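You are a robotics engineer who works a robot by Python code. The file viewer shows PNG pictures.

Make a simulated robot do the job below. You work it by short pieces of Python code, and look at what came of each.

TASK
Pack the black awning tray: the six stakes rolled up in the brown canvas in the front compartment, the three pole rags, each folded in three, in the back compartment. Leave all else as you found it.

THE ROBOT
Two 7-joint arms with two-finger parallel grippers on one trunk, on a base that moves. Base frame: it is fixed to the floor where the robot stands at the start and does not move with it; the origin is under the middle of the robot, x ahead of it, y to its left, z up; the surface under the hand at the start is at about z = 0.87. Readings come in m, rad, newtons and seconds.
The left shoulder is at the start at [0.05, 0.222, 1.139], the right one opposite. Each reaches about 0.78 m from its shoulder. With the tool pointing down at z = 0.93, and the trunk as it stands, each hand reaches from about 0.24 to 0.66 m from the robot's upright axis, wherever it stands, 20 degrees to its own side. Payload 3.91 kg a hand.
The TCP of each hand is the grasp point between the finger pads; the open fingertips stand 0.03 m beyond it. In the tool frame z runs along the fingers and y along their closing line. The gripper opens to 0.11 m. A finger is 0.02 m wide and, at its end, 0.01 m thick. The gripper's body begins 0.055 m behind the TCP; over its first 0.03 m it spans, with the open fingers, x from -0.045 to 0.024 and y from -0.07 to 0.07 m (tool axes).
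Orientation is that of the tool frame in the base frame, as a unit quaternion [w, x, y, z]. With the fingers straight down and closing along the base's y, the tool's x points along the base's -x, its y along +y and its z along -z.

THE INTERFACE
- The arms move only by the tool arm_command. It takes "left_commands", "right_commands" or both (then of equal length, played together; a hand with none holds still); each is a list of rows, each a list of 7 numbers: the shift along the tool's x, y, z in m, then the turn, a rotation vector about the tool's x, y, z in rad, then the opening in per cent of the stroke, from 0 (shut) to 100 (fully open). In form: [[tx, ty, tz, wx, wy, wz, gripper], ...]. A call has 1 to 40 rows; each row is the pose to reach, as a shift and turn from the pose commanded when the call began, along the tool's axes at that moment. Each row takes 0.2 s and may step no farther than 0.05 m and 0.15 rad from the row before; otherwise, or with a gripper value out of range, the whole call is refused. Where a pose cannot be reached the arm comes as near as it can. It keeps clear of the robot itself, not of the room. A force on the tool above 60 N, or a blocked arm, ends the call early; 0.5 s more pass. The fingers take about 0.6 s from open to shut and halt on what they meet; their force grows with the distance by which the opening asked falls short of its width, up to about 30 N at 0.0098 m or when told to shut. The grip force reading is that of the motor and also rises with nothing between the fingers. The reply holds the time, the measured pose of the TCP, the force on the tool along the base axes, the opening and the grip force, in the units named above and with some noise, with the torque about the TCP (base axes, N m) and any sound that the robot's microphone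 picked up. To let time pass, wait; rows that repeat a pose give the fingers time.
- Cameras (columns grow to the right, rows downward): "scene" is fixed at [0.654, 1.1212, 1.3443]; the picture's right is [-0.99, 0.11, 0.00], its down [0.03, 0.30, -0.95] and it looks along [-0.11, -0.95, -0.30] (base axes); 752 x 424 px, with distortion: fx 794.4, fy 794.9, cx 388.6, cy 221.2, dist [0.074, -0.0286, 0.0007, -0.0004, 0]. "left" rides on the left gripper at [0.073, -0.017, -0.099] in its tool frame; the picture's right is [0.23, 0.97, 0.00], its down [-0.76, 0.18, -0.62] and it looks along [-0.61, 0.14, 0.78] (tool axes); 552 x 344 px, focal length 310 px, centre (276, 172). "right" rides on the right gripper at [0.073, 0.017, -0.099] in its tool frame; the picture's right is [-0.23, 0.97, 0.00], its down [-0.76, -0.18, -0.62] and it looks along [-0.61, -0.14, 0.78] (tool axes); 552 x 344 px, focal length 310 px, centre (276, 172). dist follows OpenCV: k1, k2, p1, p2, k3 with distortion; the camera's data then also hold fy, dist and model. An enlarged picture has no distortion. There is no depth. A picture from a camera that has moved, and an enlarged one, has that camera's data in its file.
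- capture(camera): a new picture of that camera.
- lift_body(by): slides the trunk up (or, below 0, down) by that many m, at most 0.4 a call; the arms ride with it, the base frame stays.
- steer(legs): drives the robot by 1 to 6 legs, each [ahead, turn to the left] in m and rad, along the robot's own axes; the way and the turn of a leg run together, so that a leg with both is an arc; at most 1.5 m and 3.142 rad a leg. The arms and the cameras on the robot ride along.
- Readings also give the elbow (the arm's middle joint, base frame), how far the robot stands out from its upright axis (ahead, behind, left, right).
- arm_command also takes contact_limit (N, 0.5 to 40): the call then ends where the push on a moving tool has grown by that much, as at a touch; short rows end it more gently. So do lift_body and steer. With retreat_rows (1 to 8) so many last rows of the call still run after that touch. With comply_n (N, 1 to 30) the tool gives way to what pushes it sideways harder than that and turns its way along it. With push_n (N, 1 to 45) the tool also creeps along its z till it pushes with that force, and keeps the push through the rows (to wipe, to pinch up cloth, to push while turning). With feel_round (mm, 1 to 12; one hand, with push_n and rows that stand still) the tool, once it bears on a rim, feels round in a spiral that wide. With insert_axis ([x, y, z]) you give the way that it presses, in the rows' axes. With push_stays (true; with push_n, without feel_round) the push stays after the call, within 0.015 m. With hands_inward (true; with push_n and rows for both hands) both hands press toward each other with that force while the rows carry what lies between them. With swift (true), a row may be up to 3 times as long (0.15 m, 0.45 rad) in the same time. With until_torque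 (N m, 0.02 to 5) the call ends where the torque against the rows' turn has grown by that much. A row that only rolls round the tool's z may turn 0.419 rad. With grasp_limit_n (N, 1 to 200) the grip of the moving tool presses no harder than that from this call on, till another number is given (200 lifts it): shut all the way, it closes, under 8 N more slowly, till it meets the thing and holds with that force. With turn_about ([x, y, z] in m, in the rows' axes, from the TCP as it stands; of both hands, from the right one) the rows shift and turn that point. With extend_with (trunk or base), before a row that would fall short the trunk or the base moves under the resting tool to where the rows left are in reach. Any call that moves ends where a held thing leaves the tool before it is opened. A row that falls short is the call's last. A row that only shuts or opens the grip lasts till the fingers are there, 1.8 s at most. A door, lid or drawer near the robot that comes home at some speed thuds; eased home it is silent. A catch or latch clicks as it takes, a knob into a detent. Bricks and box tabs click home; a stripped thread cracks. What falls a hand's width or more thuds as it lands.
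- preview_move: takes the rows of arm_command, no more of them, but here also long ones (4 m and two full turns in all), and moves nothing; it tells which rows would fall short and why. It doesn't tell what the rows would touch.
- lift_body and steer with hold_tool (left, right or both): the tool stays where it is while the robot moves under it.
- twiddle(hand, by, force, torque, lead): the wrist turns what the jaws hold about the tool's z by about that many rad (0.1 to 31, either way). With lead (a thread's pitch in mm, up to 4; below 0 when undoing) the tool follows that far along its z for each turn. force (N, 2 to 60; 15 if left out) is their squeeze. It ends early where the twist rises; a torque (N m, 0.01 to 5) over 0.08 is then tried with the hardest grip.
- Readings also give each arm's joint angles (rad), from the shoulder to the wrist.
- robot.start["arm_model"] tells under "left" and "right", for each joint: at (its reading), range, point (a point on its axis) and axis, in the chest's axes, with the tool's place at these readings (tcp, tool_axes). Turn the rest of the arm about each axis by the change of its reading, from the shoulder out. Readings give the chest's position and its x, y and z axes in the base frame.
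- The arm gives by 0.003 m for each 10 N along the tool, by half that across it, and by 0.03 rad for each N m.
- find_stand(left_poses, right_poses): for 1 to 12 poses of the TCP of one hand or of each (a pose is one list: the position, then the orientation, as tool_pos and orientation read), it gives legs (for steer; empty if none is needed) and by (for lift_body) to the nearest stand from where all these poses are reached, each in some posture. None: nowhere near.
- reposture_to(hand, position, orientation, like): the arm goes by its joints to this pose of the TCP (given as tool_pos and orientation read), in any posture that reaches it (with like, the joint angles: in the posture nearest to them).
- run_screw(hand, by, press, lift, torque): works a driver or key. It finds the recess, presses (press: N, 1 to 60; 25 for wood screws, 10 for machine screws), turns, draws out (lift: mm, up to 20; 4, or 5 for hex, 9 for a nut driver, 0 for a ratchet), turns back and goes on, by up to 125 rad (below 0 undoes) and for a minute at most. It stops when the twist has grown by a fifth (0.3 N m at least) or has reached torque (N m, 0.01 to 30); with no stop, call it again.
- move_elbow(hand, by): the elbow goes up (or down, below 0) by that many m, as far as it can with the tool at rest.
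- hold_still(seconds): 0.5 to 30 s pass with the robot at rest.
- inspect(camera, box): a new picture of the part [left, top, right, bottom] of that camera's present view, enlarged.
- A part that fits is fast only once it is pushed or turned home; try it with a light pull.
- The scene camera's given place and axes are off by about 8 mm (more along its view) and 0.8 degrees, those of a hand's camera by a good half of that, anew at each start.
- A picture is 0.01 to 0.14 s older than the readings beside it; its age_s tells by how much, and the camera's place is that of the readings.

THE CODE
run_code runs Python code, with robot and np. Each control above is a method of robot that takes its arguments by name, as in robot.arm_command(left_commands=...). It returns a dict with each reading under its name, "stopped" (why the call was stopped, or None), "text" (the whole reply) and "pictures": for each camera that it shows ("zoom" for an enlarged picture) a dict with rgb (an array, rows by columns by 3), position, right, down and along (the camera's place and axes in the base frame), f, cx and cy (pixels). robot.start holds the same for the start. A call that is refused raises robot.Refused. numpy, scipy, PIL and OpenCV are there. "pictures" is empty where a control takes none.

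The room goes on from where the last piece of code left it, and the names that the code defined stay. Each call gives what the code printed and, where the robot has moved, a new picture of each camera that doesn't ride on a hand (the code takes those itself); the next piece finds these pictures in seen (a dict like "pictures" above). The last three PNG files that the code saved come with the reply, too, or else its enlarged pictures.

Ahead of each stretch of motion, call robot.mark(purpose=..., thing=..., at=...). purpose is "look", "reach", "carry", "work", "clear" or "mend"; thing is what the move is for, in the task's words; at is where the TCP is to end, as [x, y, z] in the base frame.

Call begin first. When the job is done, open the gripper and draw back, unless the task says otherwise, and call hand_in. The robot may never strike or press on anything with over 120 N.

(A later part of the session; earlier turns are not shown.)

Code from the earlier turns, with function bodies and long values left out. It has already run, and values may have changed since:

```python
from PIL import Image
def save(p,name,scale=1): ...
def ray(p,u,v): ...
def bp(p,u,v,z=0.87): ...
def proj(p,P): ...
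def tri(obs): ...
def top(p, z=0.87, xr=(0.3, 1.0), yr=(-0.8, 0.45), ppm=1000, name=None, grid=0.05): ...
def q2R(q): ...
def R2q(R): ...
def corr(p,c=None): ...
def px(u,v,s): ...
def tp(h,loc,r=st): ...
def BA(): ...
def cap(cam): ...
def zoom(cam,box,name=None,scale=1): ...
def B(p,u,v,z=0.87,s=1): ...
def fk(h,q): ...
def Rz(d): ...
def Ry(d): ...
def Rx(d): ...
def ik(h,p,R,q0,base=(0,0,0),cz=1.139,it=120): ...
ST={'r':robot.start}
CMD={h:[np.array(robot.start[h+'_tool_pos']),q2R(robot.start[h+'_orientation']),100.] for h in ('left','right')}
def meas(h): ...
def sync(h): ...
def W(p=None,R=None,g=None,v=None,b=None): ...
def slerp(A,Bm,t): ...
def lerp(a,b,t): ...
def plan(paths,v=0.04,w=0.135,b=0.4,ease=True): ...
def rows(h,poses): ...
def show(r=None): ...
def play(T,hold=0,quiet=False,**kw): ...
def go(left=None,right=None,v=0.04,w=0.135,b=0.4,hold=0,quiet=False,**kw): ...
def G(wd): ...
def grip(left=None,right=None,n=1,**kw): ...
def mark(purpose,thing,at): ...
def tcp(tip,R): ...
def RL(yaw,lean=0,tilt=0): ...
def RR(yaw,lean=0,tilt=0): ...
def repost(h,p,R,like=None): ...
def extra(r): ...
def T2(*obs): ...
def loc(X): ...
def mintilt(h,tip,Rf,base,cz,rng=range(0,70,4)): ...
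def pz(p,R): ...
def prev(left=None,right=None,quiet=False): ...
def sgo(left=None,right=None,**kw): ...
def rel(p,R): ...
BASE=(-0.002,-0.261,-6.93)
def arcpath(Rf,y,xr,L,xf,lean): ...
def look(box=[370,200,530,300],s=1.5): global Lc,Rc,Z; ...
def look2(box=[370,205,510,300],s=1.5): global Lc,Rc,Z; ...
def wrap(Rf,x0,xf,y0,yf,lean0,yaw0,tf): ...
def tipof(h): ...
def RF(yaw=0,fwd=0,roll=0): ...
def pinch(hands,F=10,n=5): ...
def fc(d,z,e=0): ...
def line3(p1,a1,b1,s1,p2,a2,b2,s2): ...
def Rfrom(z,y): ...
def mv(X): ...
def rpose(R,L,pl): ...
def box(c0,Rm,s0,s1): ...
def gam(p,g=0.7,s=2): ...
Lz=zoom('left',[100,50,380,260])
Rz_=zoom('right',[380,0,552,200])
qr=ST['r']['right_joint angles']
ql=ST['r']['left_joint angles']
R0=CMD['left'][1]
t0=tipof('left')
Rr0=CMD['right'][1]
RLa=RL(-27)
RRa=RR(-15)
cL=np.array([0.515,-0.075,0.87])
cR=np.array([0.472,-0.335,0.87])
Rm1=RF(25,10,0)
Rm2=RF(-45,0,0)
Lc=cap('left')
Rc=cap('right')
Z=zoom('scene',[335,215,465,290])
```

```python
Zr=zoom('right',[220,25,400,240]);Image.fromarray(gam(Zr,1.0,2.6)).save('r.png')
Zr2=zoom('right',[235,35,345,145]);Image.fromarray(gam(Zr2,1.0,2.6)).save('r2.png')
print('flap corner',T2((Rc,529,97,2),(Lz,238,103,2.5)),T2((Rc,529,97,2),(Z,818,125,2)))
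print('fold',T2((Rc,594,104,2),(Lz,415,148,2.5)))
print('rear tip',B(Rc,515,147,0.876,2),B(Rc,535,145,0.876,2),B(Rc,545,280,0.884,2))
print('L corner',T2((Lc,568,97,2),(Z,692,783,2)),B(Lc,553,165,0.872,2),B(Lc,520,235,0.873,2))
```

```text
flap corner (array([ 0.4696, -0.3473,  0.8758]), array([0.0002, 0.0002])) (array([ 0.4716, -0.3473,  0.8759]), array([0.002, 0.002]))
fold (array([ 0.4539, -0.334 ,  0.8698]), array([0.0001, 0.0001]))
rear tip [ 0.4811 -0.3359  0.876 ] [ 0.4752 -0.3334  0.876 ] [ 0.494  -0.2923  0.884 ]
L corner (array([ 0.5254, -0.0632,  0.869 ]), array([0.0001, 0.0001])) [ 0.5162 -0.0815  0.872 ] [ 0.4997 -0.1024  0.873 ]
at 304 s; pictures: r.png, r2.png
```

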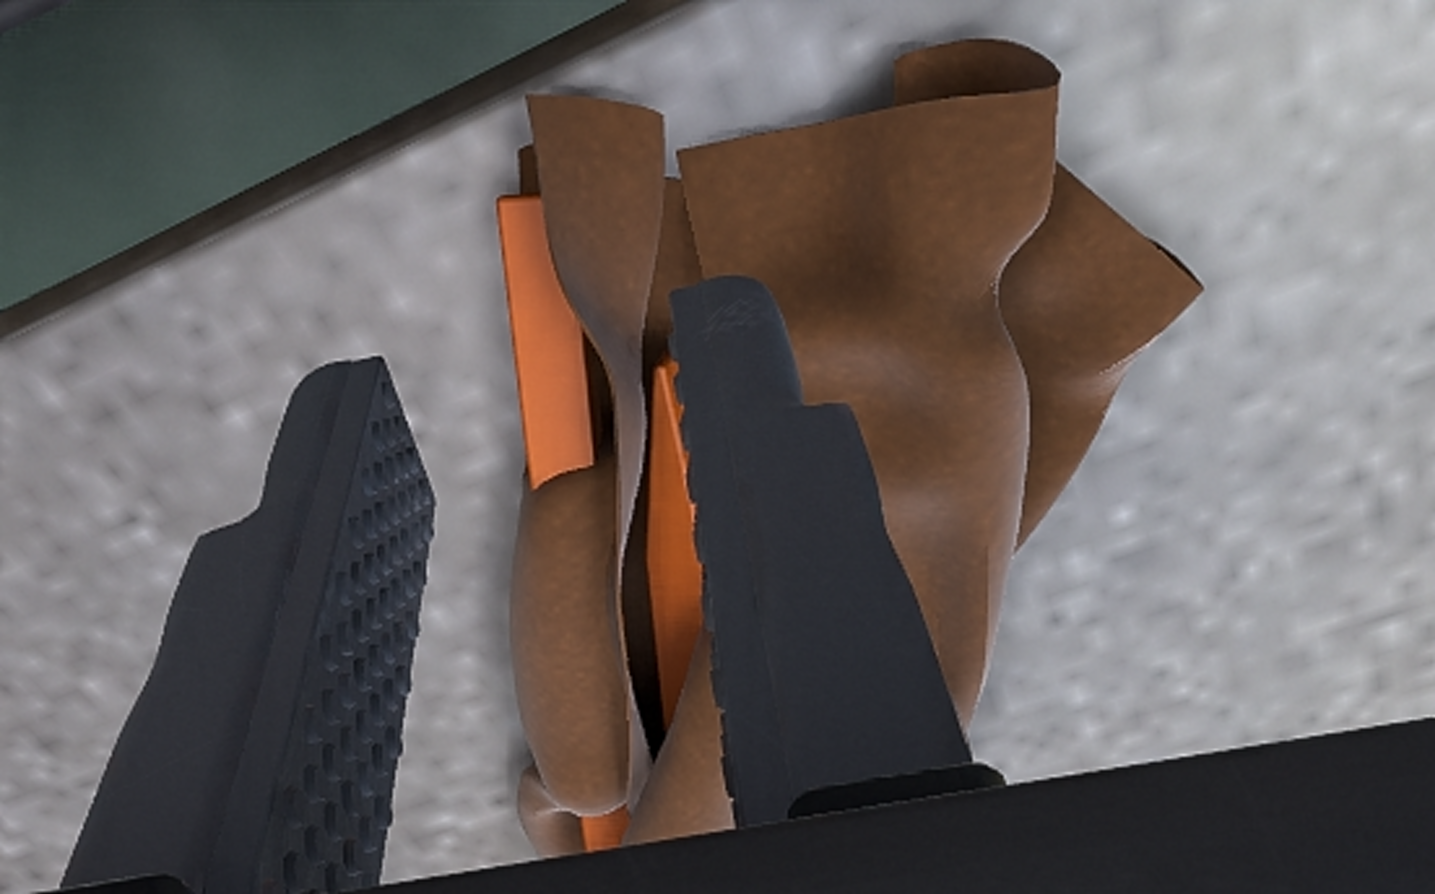

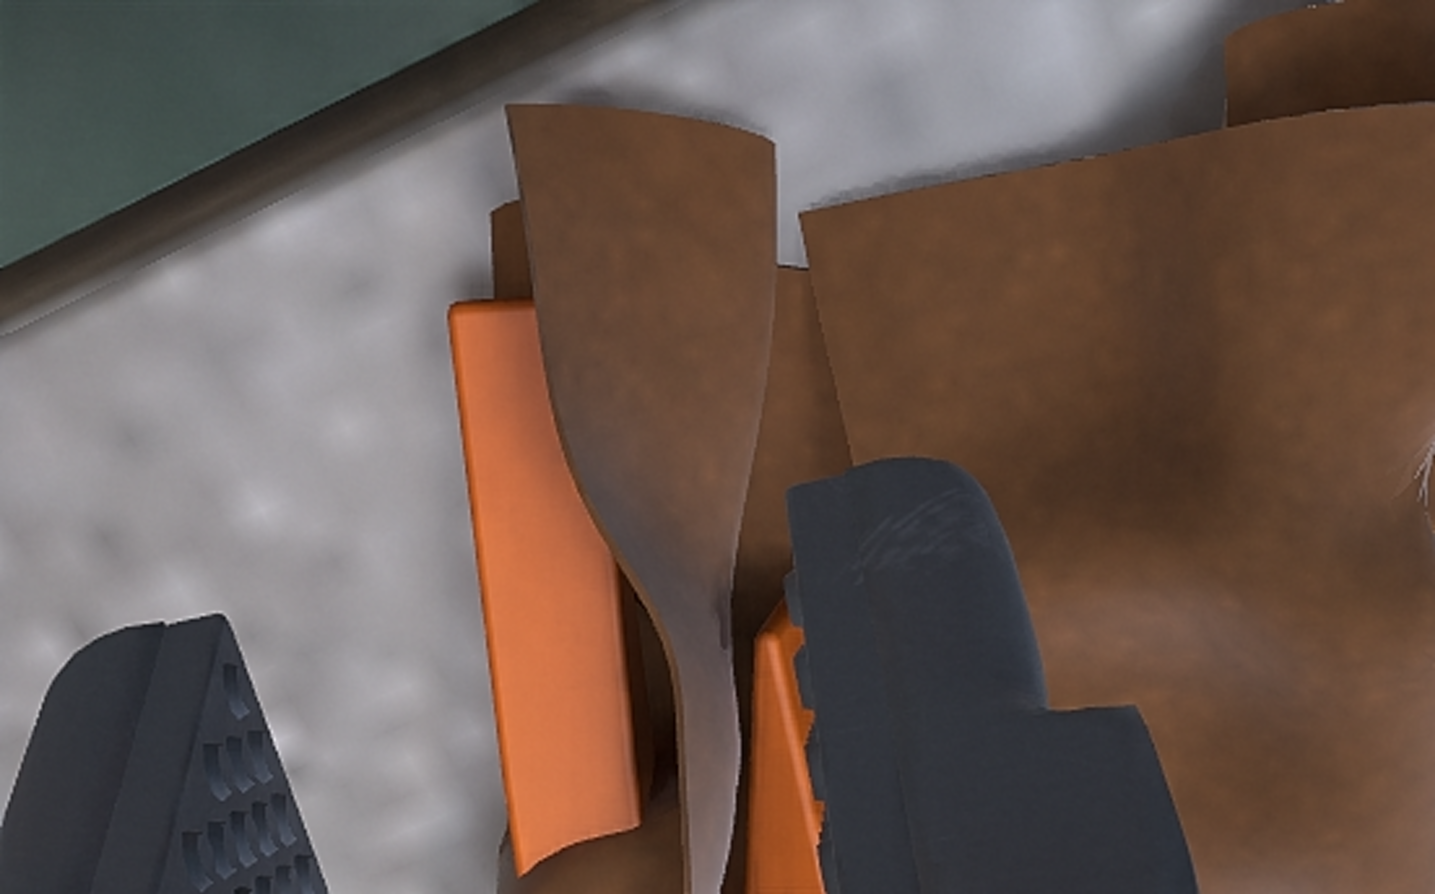

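```python
e=np.array([0.34,0.94,0]);a=np.array([0.94,-0.34,0]);c0=np.array([0.4696,-0.3473,0.8758])
for n,uv,z in (('corner',(507,105),0.8758),('fold',(775,143),0.873),('farcorner',(800,212),0.873),('far2',(850,465),0.875),('taperR',(533,300),0.876),('taperL',(450,305),0.876),('low',(490,212),0.872),('main',(790,265),0.871),('mat',(500,30),0.872),('mat2',(250,130),0.872),('sleeve',(580,850),0.885)):
    P=B(Zr2,*uv,z,2.6);print(n,P,'along %.4f across %.4f'%((P-c0)@e,(P-c0)@a))
cl=np.array([0.5254,-0.0632,0.87]);eL=np.array([-0.5,-0.866,0]);aL=np.array([0.866,-0.5,0])
for n,uv,z in (('loopR',(555,724),0.873),('loopR2',(610,699),0.875),('loopmid',(440,692),0.874),('loopL',(285,650),0.88)):
    P=B(Z,*uv,z,2);print(n,P,'along %.4f across %.4f'%((P-cl)@eL,(P-cl)@aL))
print(T2((Z,610,696,2),(Lc,625,131,2)))
Lz2=zoom('left',[240,30,440,155]);Image.fromarray(gam(Lz2,0.8,2.4)).save('l.png')
```

```text
corner [ 0.4696 -0.3473  0.8758] along 0.0000 across 0.0000
fold [ 0.4536 -0.3346  0.873 ] along 0.0065 across -0.0194
farcorner [ 0.4542 -0.329   0.873 ] along 0.0120 across -0.0207
far2 [ 0.4593 -0.3093  0.875 ] along 0.0322 across -0.0226
taperR [ 0.4751 -0.3337  0.876 ] along 0.0147 across 0.0005
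taperL [ 0.4809 -0.3364  0.876 ] along 0.0141 across 0.0069
low [ 0.4754 -0.34    0.872 ] along 0.0088 across 0.0030
main [ 0.4569 -0.325   0.871 ] along 0.0166 across -0.0195
mat [ 0.4681 -0.3513  0.872 ] along -0.0043 across -0.0000
mat2 [ 0.4884 -0.354   0.872 ] along 0.0001 across 0.0199
sleeve [ 0.4932 -0.2928  0.885 ] along 0.0593 across 0.0037
loopR [ 0.5439 -0.0778  0.873 ] along 0.0034 across 0.0233
loopR2 [ 0.5355 -0.0818  0.875 ] along 0.0111 across 0.0180
loopmid [ 0.5596 -0.0893  0.874 ] along 0.0055 across 0.0427
loopL [ 0.5818 -0.0926  0.88  ] along -0.0027 across 0.0635
(array([ 0.5381, -0.0733,  0.879 ]), array([0.0018, 0.0018]))
at 304 s; pictures: l.png
```

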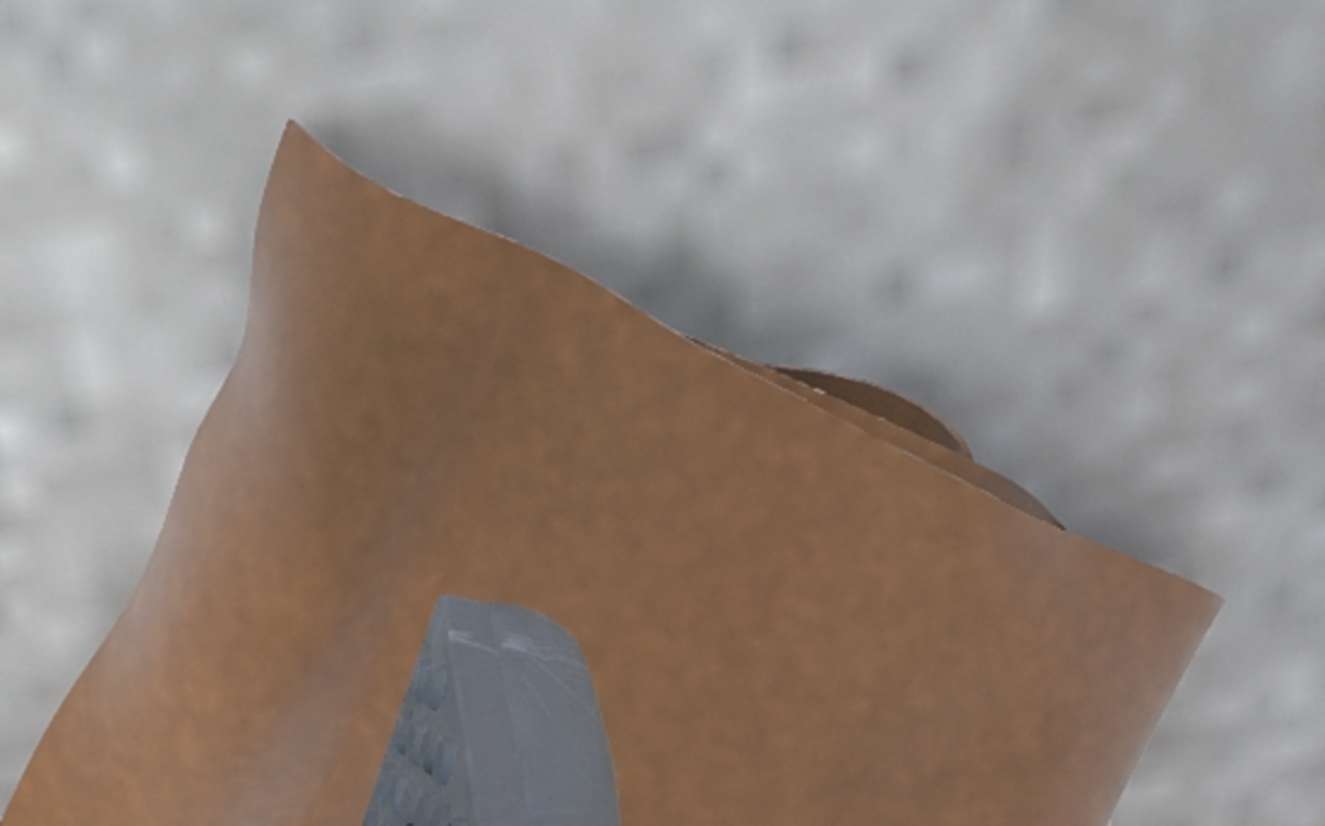

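```python
RRa=RR(-19);RLa=RL(-30)
tR=c0+0.0*e-0.005*a;tR[2]=0.8728
tL=cl+0.019*eL+0.005*aL;tL[2]=0.876
mark('mend','brown canvas',tcp(tR,RRa))
sgo(left=[W(tcp(tL+[0,0,0.03],RLa),RLa,0),W(tcp(tL+[0,0,0.012],RLa),RLa,0,v=0.012)],right=[W(tcp(tR+[0,0,0.03],RRa),RRa,G(0.018)),W(tcp(tR+[0,0,0.012],RRa),RRa,v=0.012)],v=0.025)
Rz1=zoom('right',[205,60,345,148]);Image.fromarray(gam(Rz1,1.0,2)).save('r.png')
pm,Rm=meas('right')
for y in (-0.009,0.009):
  for x in (-0.01,0.01):
    P=pm+Rm@np.array([x,y,0.03]);P[2]=0.873;print(x,y,np.round(proj(corr(Rz1),P)*2))
Lz1=zoom('left',[205,60,385,172]);Image.fromarray(gam(Lz1,0.8,2)).save('l.png')
pm,Rm=meas('left')
for y in (-0.01,0.01):
  for x in (-0.01,0.01):
    P=pm+Rm@np.array([x,y,0.03]);P[2]=0.872;print(x,y,np.round(proj(corr(Lz1),P)*2))
```

```text
l [ 0.5199 -0.0828  0.9178] z [-0. -0. -1.] err 0.0008 0.003 F [0.3, 1.5, 1.4] w 0.0 gf 23.4 q [1.6, 0.8, -1.8, 1.5, 1.6, -1.4, -1.2]
r [ 0.4642 -0.3451  0.9139] z [ 0.  0. -1.] err 0.0012 0.003 F [-1.1, -0.6, 2.4] w 0.0187 gf 0.0 q [1.3, 0.3, -1.4, 1.4, 1.3, -1.7, -0.2]
-0.01 -0.009 [420. 557.]
0.01 -0.009 [332. 273.]
-0.01 0.009 [695. 501.]
0.01 0.009 [628. 207.]
-0.01 -0.01 [254. 408.]
0.01 -0.01 [301. 182.]
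-0.01 0.01 [491. 456.]
0.01 0.01 [556. 239.]
at 306 s; pictures: scene, r.png, l.png
```

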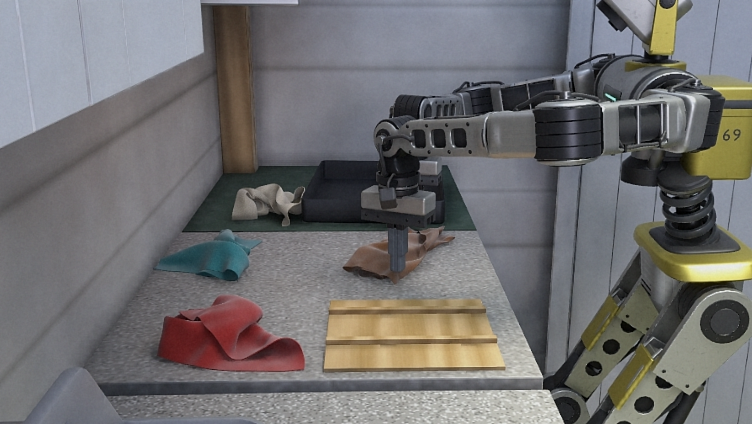

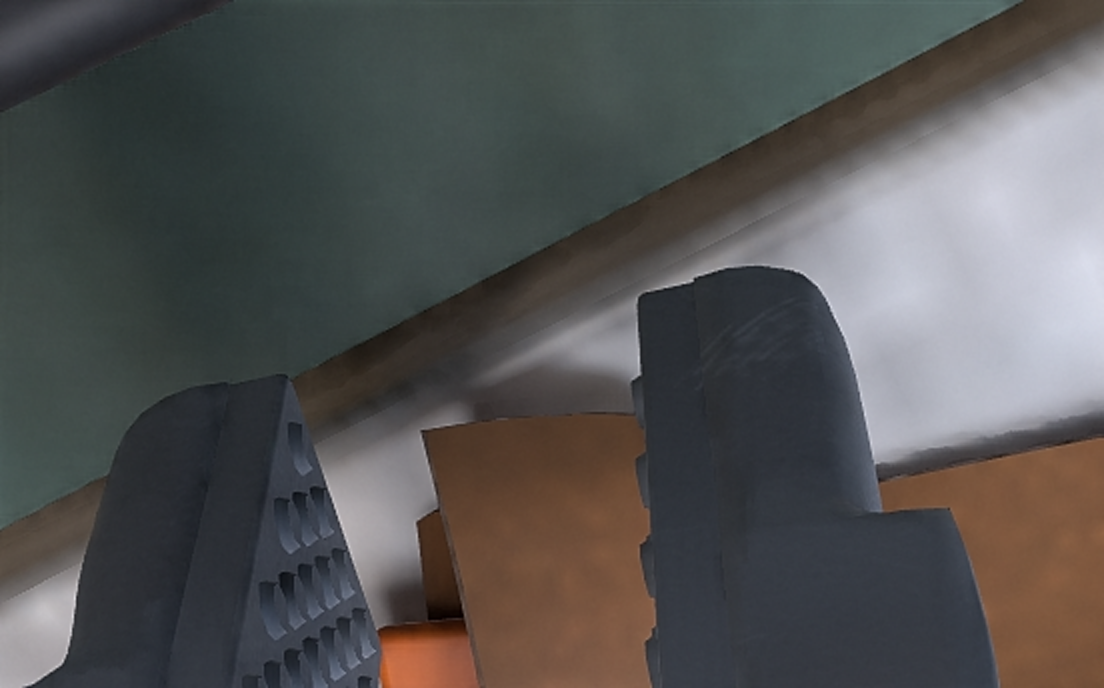

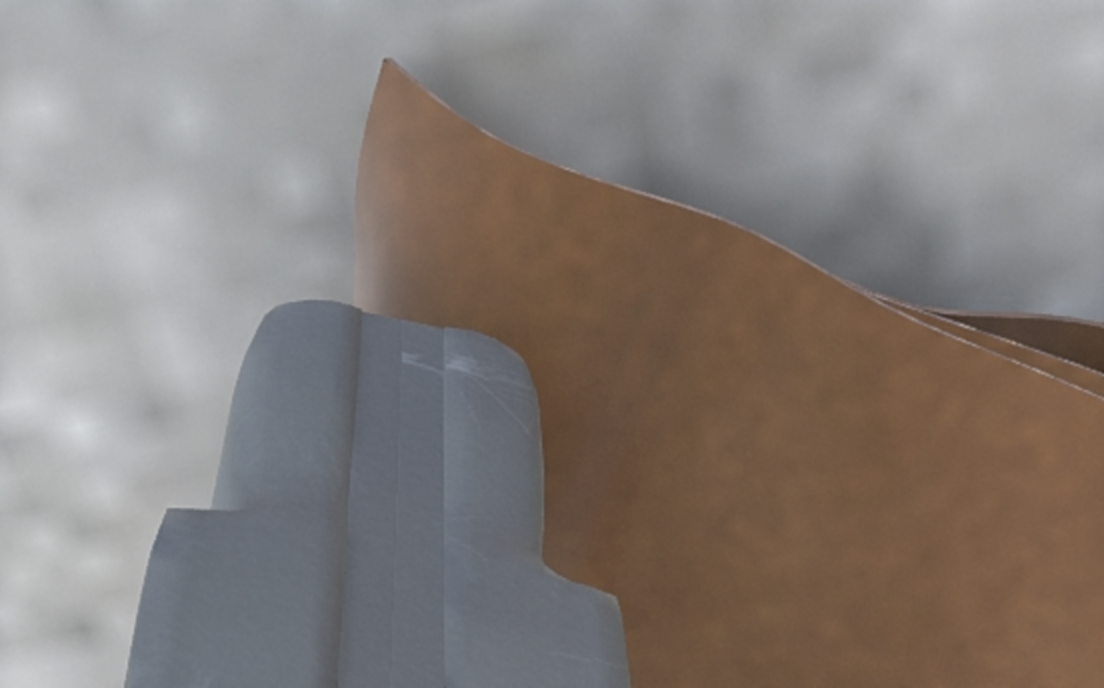

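```python
tR2=tR+0.0005*e
sgo(left=[W(tcp([tL[0],tL[1],0.874],RLa),RLa,0)],right=[W(tcp(tR2,RRa),RRa)],v=0.007,quiet=True)
grip(right=0)
mark('mend','brown canvas',[0.425,-0.045,0.902])
p0=CMD['left'][0].copy()
T=plan({'left':[W(p0+np.array([-0.05,0.024,0]),RL(-22),0),W(p0+np.array([-0.095,0.038,0]),RL(-14),0)]},v=0.014)
T={'left':[tuple(CMD['left'])]*3+T['left']}
r=play(T,push_n=8)
Z=zoom('scene',[335,215,495,310]);Image.fromarray(gam(Z,0.8,2)).save('z1.png')
Rc=cap('right');Lc=cap('left');Image.fromarray(np.hstack([Lc['rgb'],Rc['rgb']])).resize((1656,516),Image.LANCZOS).save('lr.png')
```

```text
l [ 0.5199 -0.0828  0.9043] z [ 0. -0. -1.] err 0.0008 0.003 F [-0.4, 0.6, 1.0] w 0.0 gf 23.4 q [1.6, 0.8, -1.8, 1.5, 1.6, -1.4, -1.2]
r [ 0.4642 -0.3451  0.9021] z [ 0.  0. -1.] err 0.0011 0.005 F [0.0, 0.2, 2.8] w 0.0015 gf 29.8 q [1.3, 0.3, -1.4, 1.4, 1.3, -1.7, -0.2]
l [ 0.4268 -0.0453  0.9008] z [ 0.01 -0.01 -1.  ] err 0.0037 0.009 F [2.7, -1.4, 7.7] w 0.0 gf 23.5 q [1.6, 1.1, -1.8, 2.0, 1.5, -1.4, -0.8]
r [ 0.464  -0.3453  0.9022] z [ 0.  0. -1.] err 0.0012 0.005 F [0.1, 0.4, 2.7] w 0.0015 gf 30.7 q [1.3, 0.3, -1.4, 1.4, 1.3, -1.7, -0.2]
at 310 s; pictures: scene, z1.png, lr.png
```

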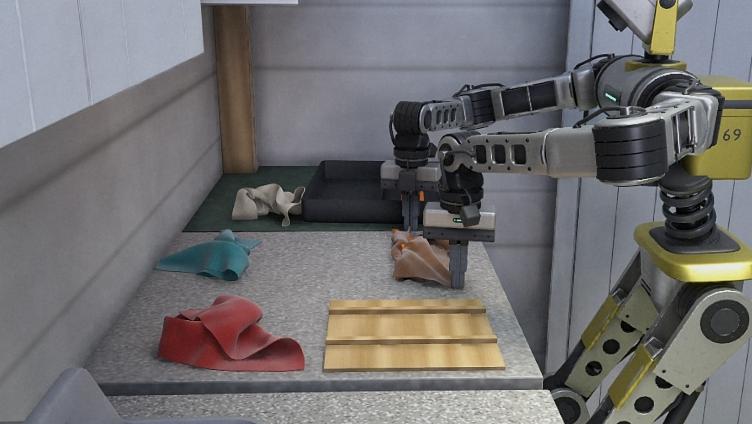

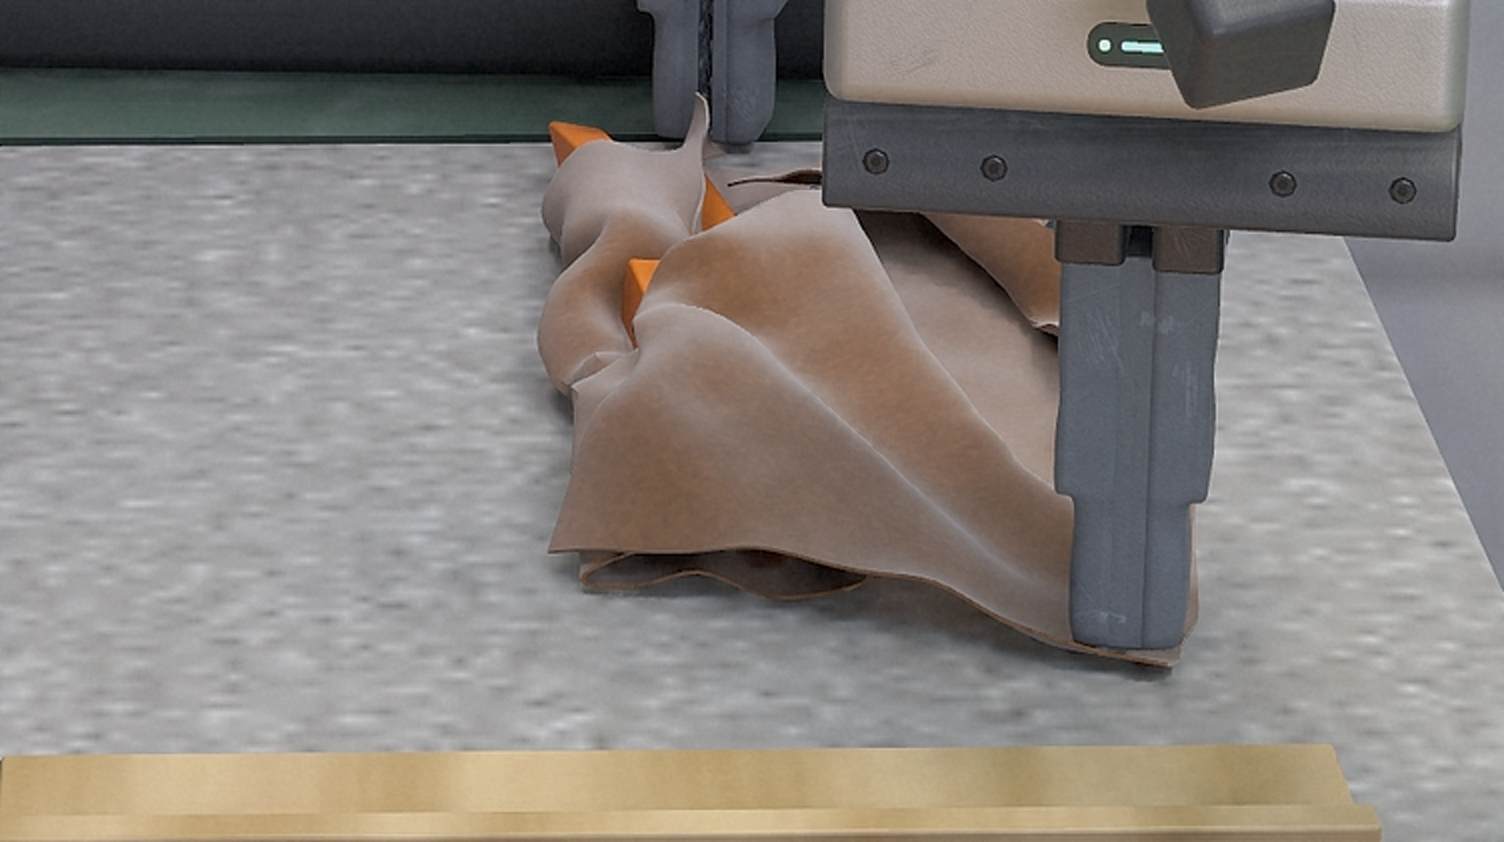

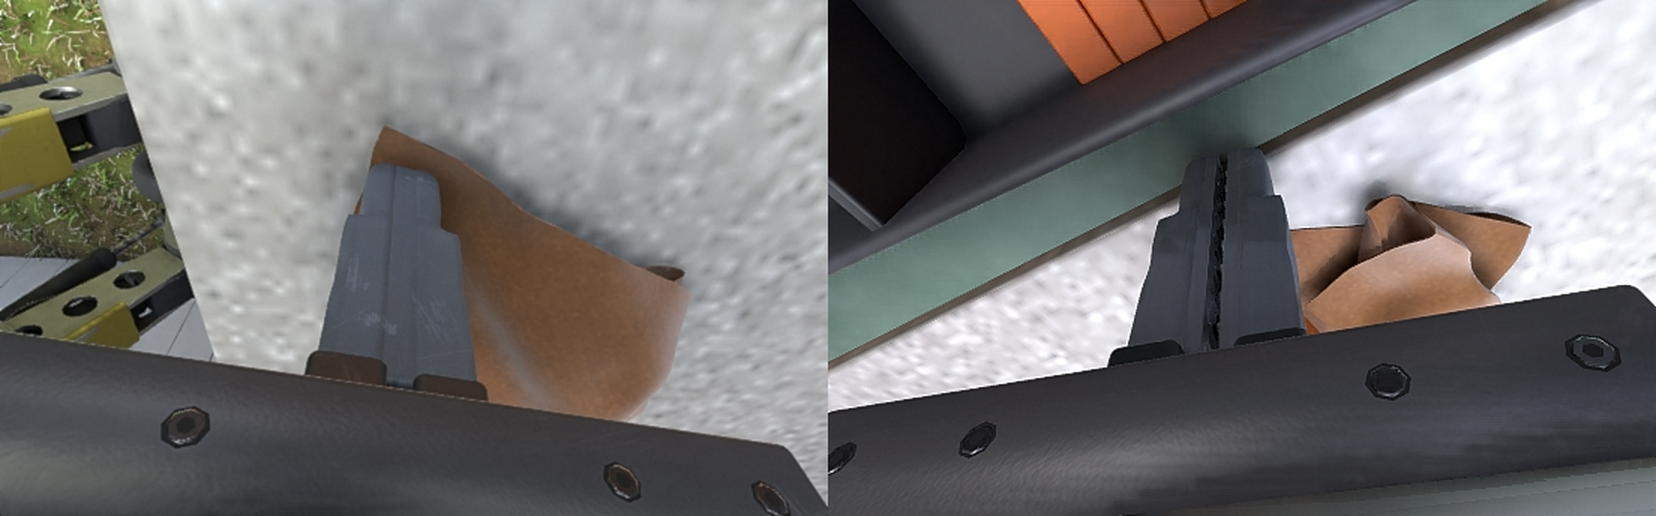

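```python
Rr2=RR(-5,8,-14)
mark('mend','brown canvas',tcp([0.62,-0.335,0.915],Rr2))
sgo(right=[W(tcp([0.475,-0.335,0.91],RR(-17)),RR(-17),0),W(tcp([0.54,-0.33,0.935],RR(-12,3,-5)),RR(-12,3,-5),0),W(tcp([0.62,-0.335,0.915],Rr2),Rr2,0)],v=0.018,contact_limit=9)
Z=zoom('scene',[305,205,495,310]);Image.fromarray(gam(Z,0.8,2)).save('z1.png')
Rc=cap('right');Lc=cap('left');Image.fromarray(np.hstack([Lc['rgb'],Rc['rgb']])).resize((1656,516),Image.LANCZOS).save('lr.png')
```

```text
l [ 0.4267 -0.0453  0.9008] z [ 0.   -0.01 -1.  ] err 0.0037 0.009 F [2.6, -1.3, 8.1] w 0.0 gf 23.6 q [1.6, 1.1, -1.8, 2.0, 1.5, -1.4, -0.8]
r [ 0.6108 -0.3383  0.9425] z [ 0.25  0.12 -0.96] err 0.0021 0.003 F [-3.2, -0.3, 0.6] w 0.0015 gf 29.8 q [1.4, 0.0, -1.3, 0.8, 1.2, -1.4, -0.9]
at 318 s; pictures: scene, z1.png, lr.png
```

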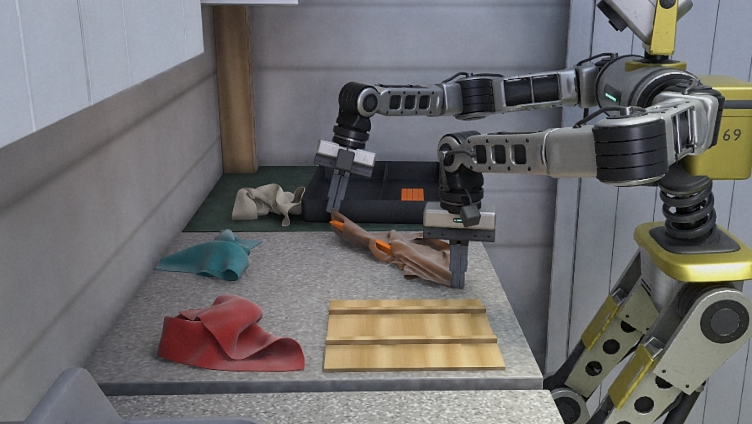

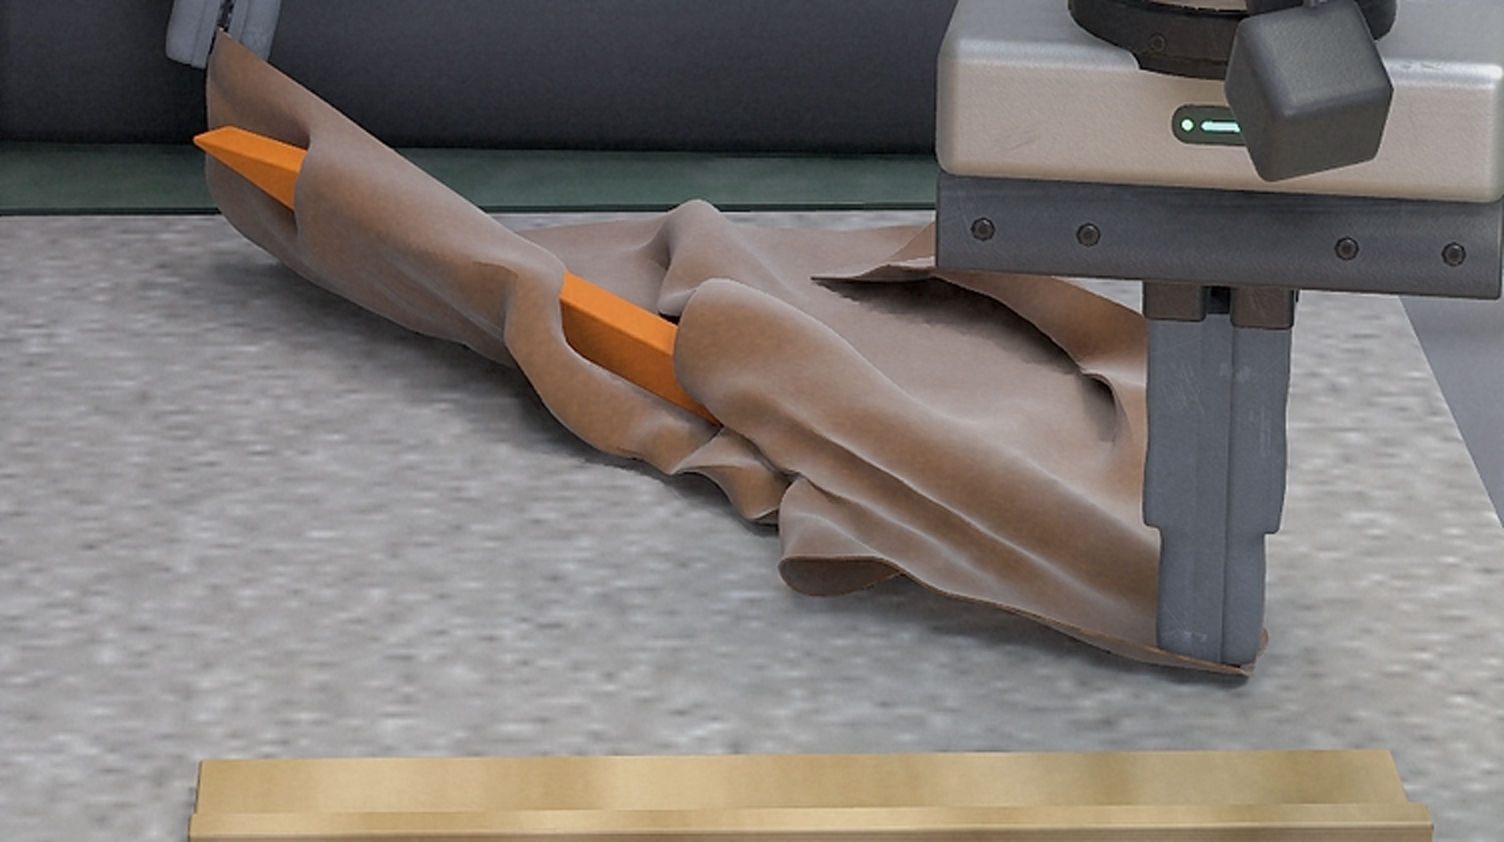

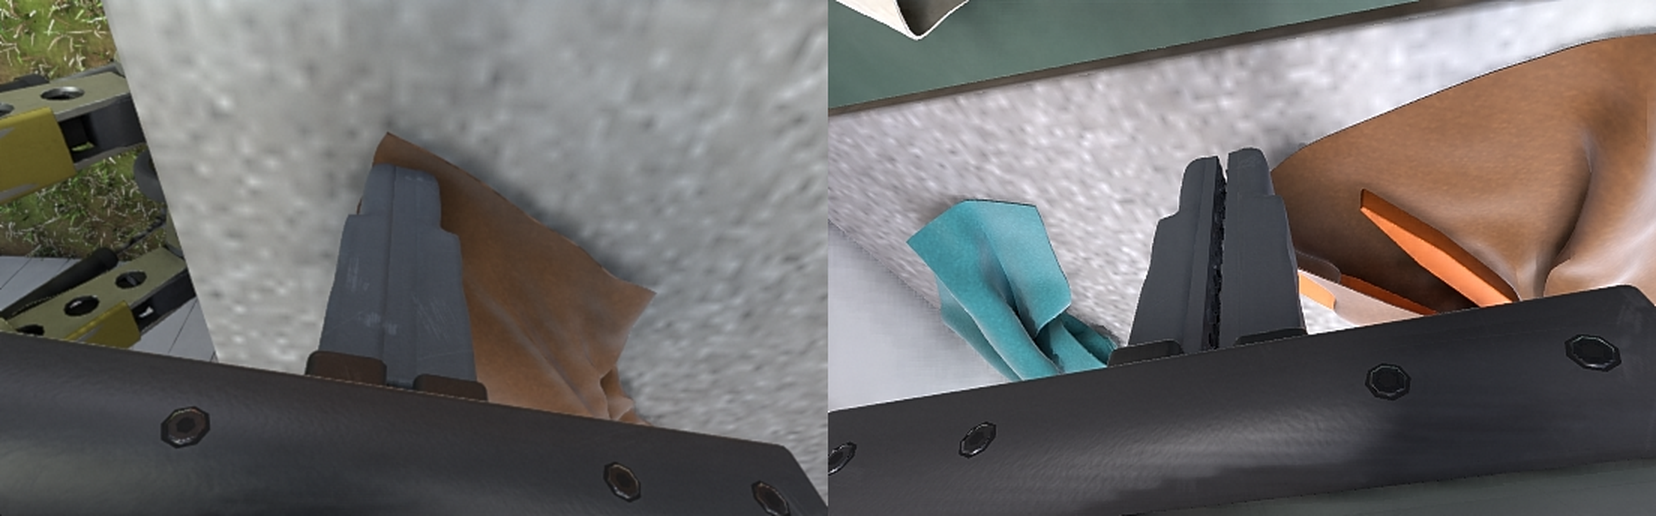

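```python
Rr3=RR(0,10,-24)
mark('mend','brown canvas',tcp([0.672,-0.355,0.92],Rr3))
sgo(right=[W(tcp([0.672,-0.355,0.92],Rr3),Rr3,0)],v=0.005,contact_limit=8,hold=2)
Z=zoom('scene',[290,195,490,305]);Image.fromarray(gam(Z,0.8,2)).save('z1.png')
Rc=cap('right');Lc=cap('left');Image.fromarray(np.hstack([Lc['rgb'],Rc['rgb']])).resize((1656,516),Image.LANCZOS).save('lr.png')
```

```text
l [ 0.427  -0.0461  0.9007] z [ 0.01 -0.01 -1.  ] err 0.0042 0.013 F [3.6, -2.6, 6.9] w 0.0 gf 23.7 q [1.6, 1.1, -1.8, 2.0, 1.5, -1.4, -0.8]
r [ 0.6584 -0.3582  0.9456] z [ 0.39  0.17 -0.9 ] err 0.0029 0.010 F [-4.9, 3.7, -0.1] w 0.0015 gf 30.1 q [1.4, 0.0, -1.3, 0.6, 1.2, -1.2, -1.1]
at 321 s; pictures: scene, z1.png, lr.png
```

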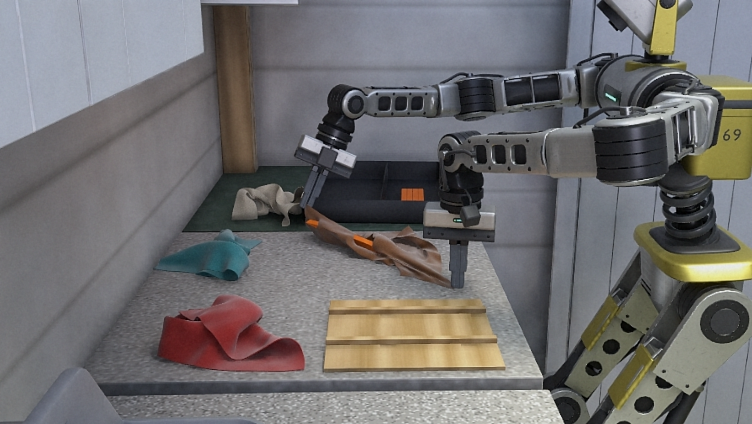

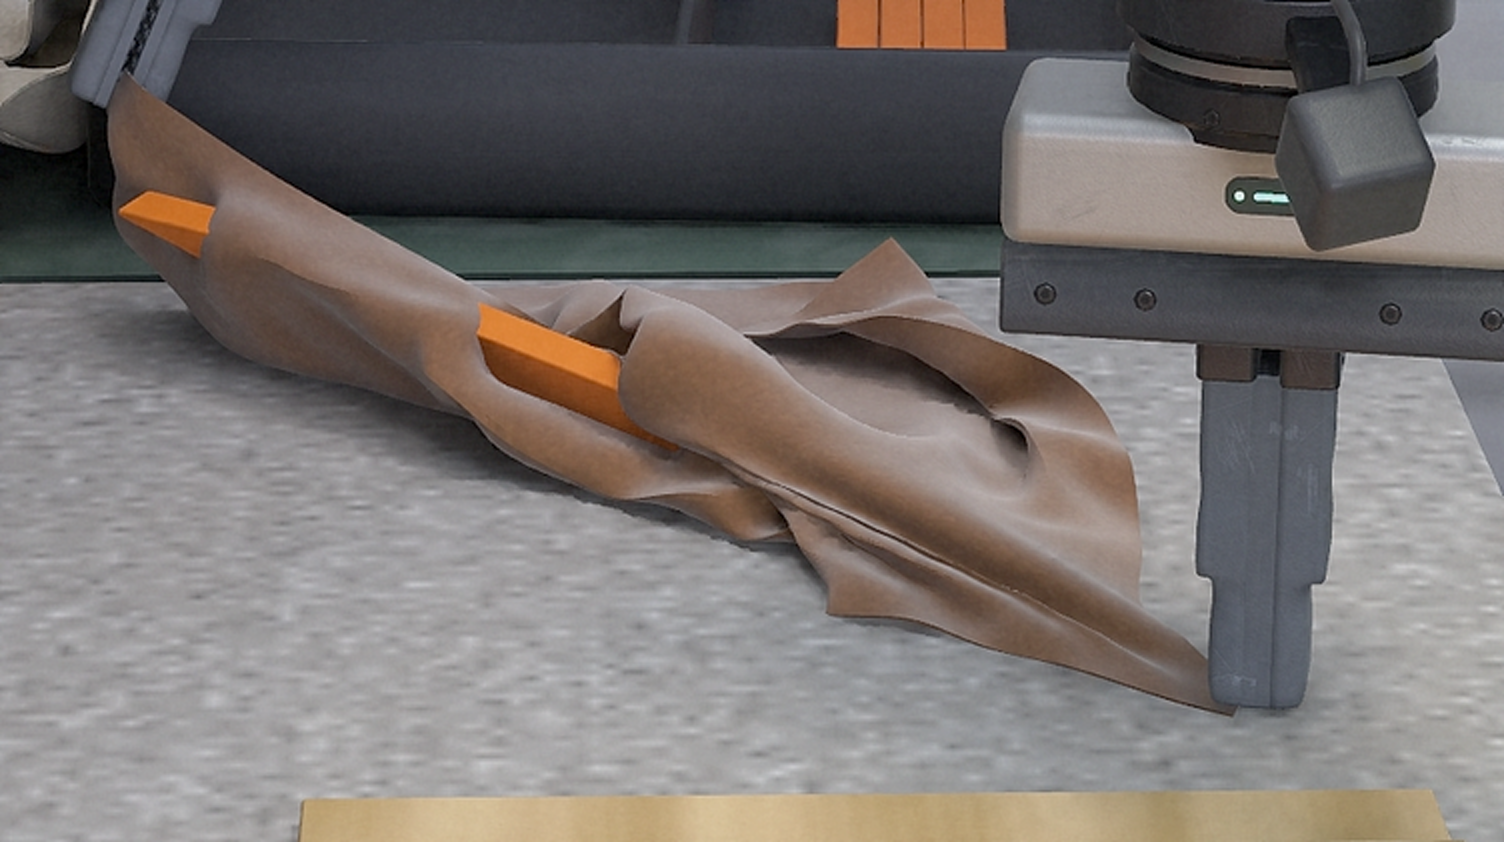

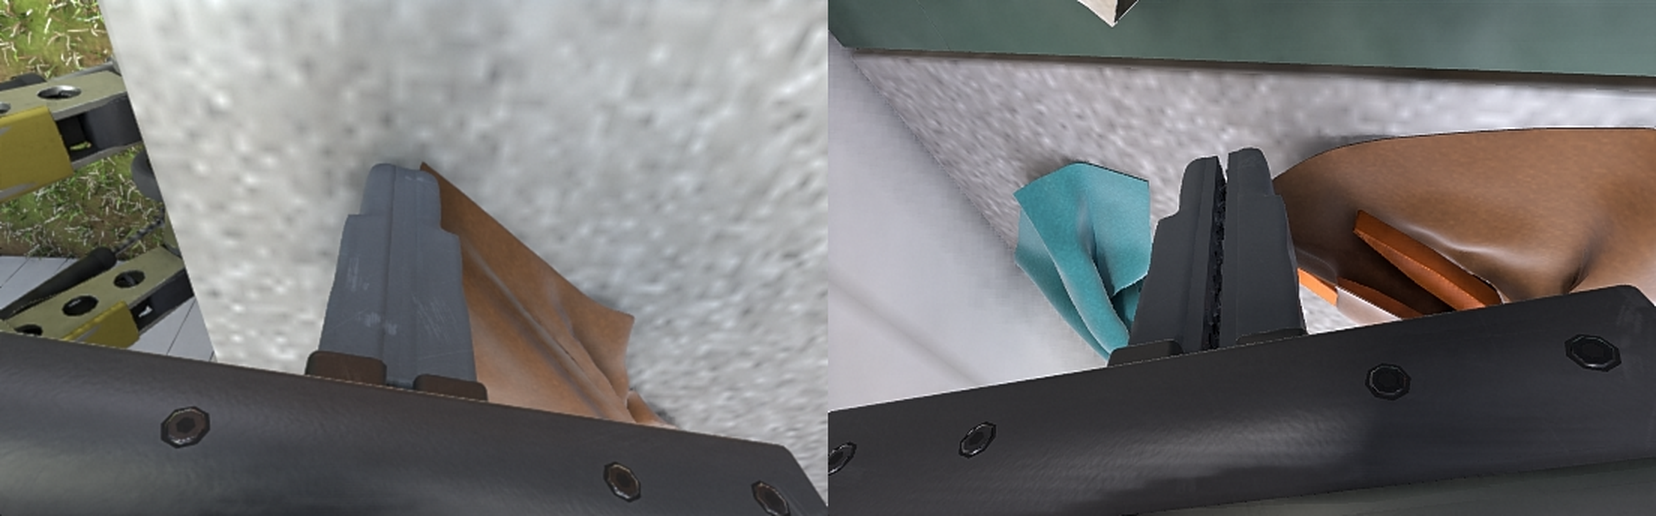

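```python
sync('left')
Rr4=RR(0,12,-20)
RLb=RL(35,12,0)
mark('mend','stake caught in the canvas',tcp([0.535,-0.19,0.955],RLb))
tl=tipof('left');R0=CMD['left'][1]
sgo(right=[W(tcp([0.648,-0.335,0.905],Rr4),Rr4,0)],v=0.015,quiet=True)
sgo(left=[W(tcp(tl+[0,0,0.035],R0),R0,G(0.01),v=0.025),W(tcp([0.48,-0.11,0.95],slerp(R0,RLb,0.5)),slerp(R0,RLb,0.5),G(0.024)),W(tcp([0.535,-0.19,0.955],RLb),RLb,G(0.024))])
Z=zoom('scene',[300,200,480,305]);Image.fromarray(gam(Z,0.8,2)).save('z1.png')
Lc=cap('left');Image.fromarray(gam(Lc,0.85,2.6)).save('l.png')
Rc=cap('right');Image.fromarray(gam(Rc,0.85,2)).save('r.png')
```

```text
l [ 0.5308 -0.184   0.9787] z [ 0.12 -0.16 -0.98] err 0.0057 0.014 F [-0.2, 3.2, -0.9] w 0.025 gf 0.0 q [1.7, 0.6, -1.7, 1.5, 1.7, -1.4, 0.1]
r [ 0.637  -0.3407  0.9314] z [ 0.34  0.21 -0.92] err 0.0016 0.003 F [-0.3, -2.2, 1.5] w 0.0015 gf 30.0 q [1.4, 0.0, -1.3, 0.7, 1.3, -1.2, -1.1]
at 324 s; pictures: scene, z1.png, l.png, r.png
```

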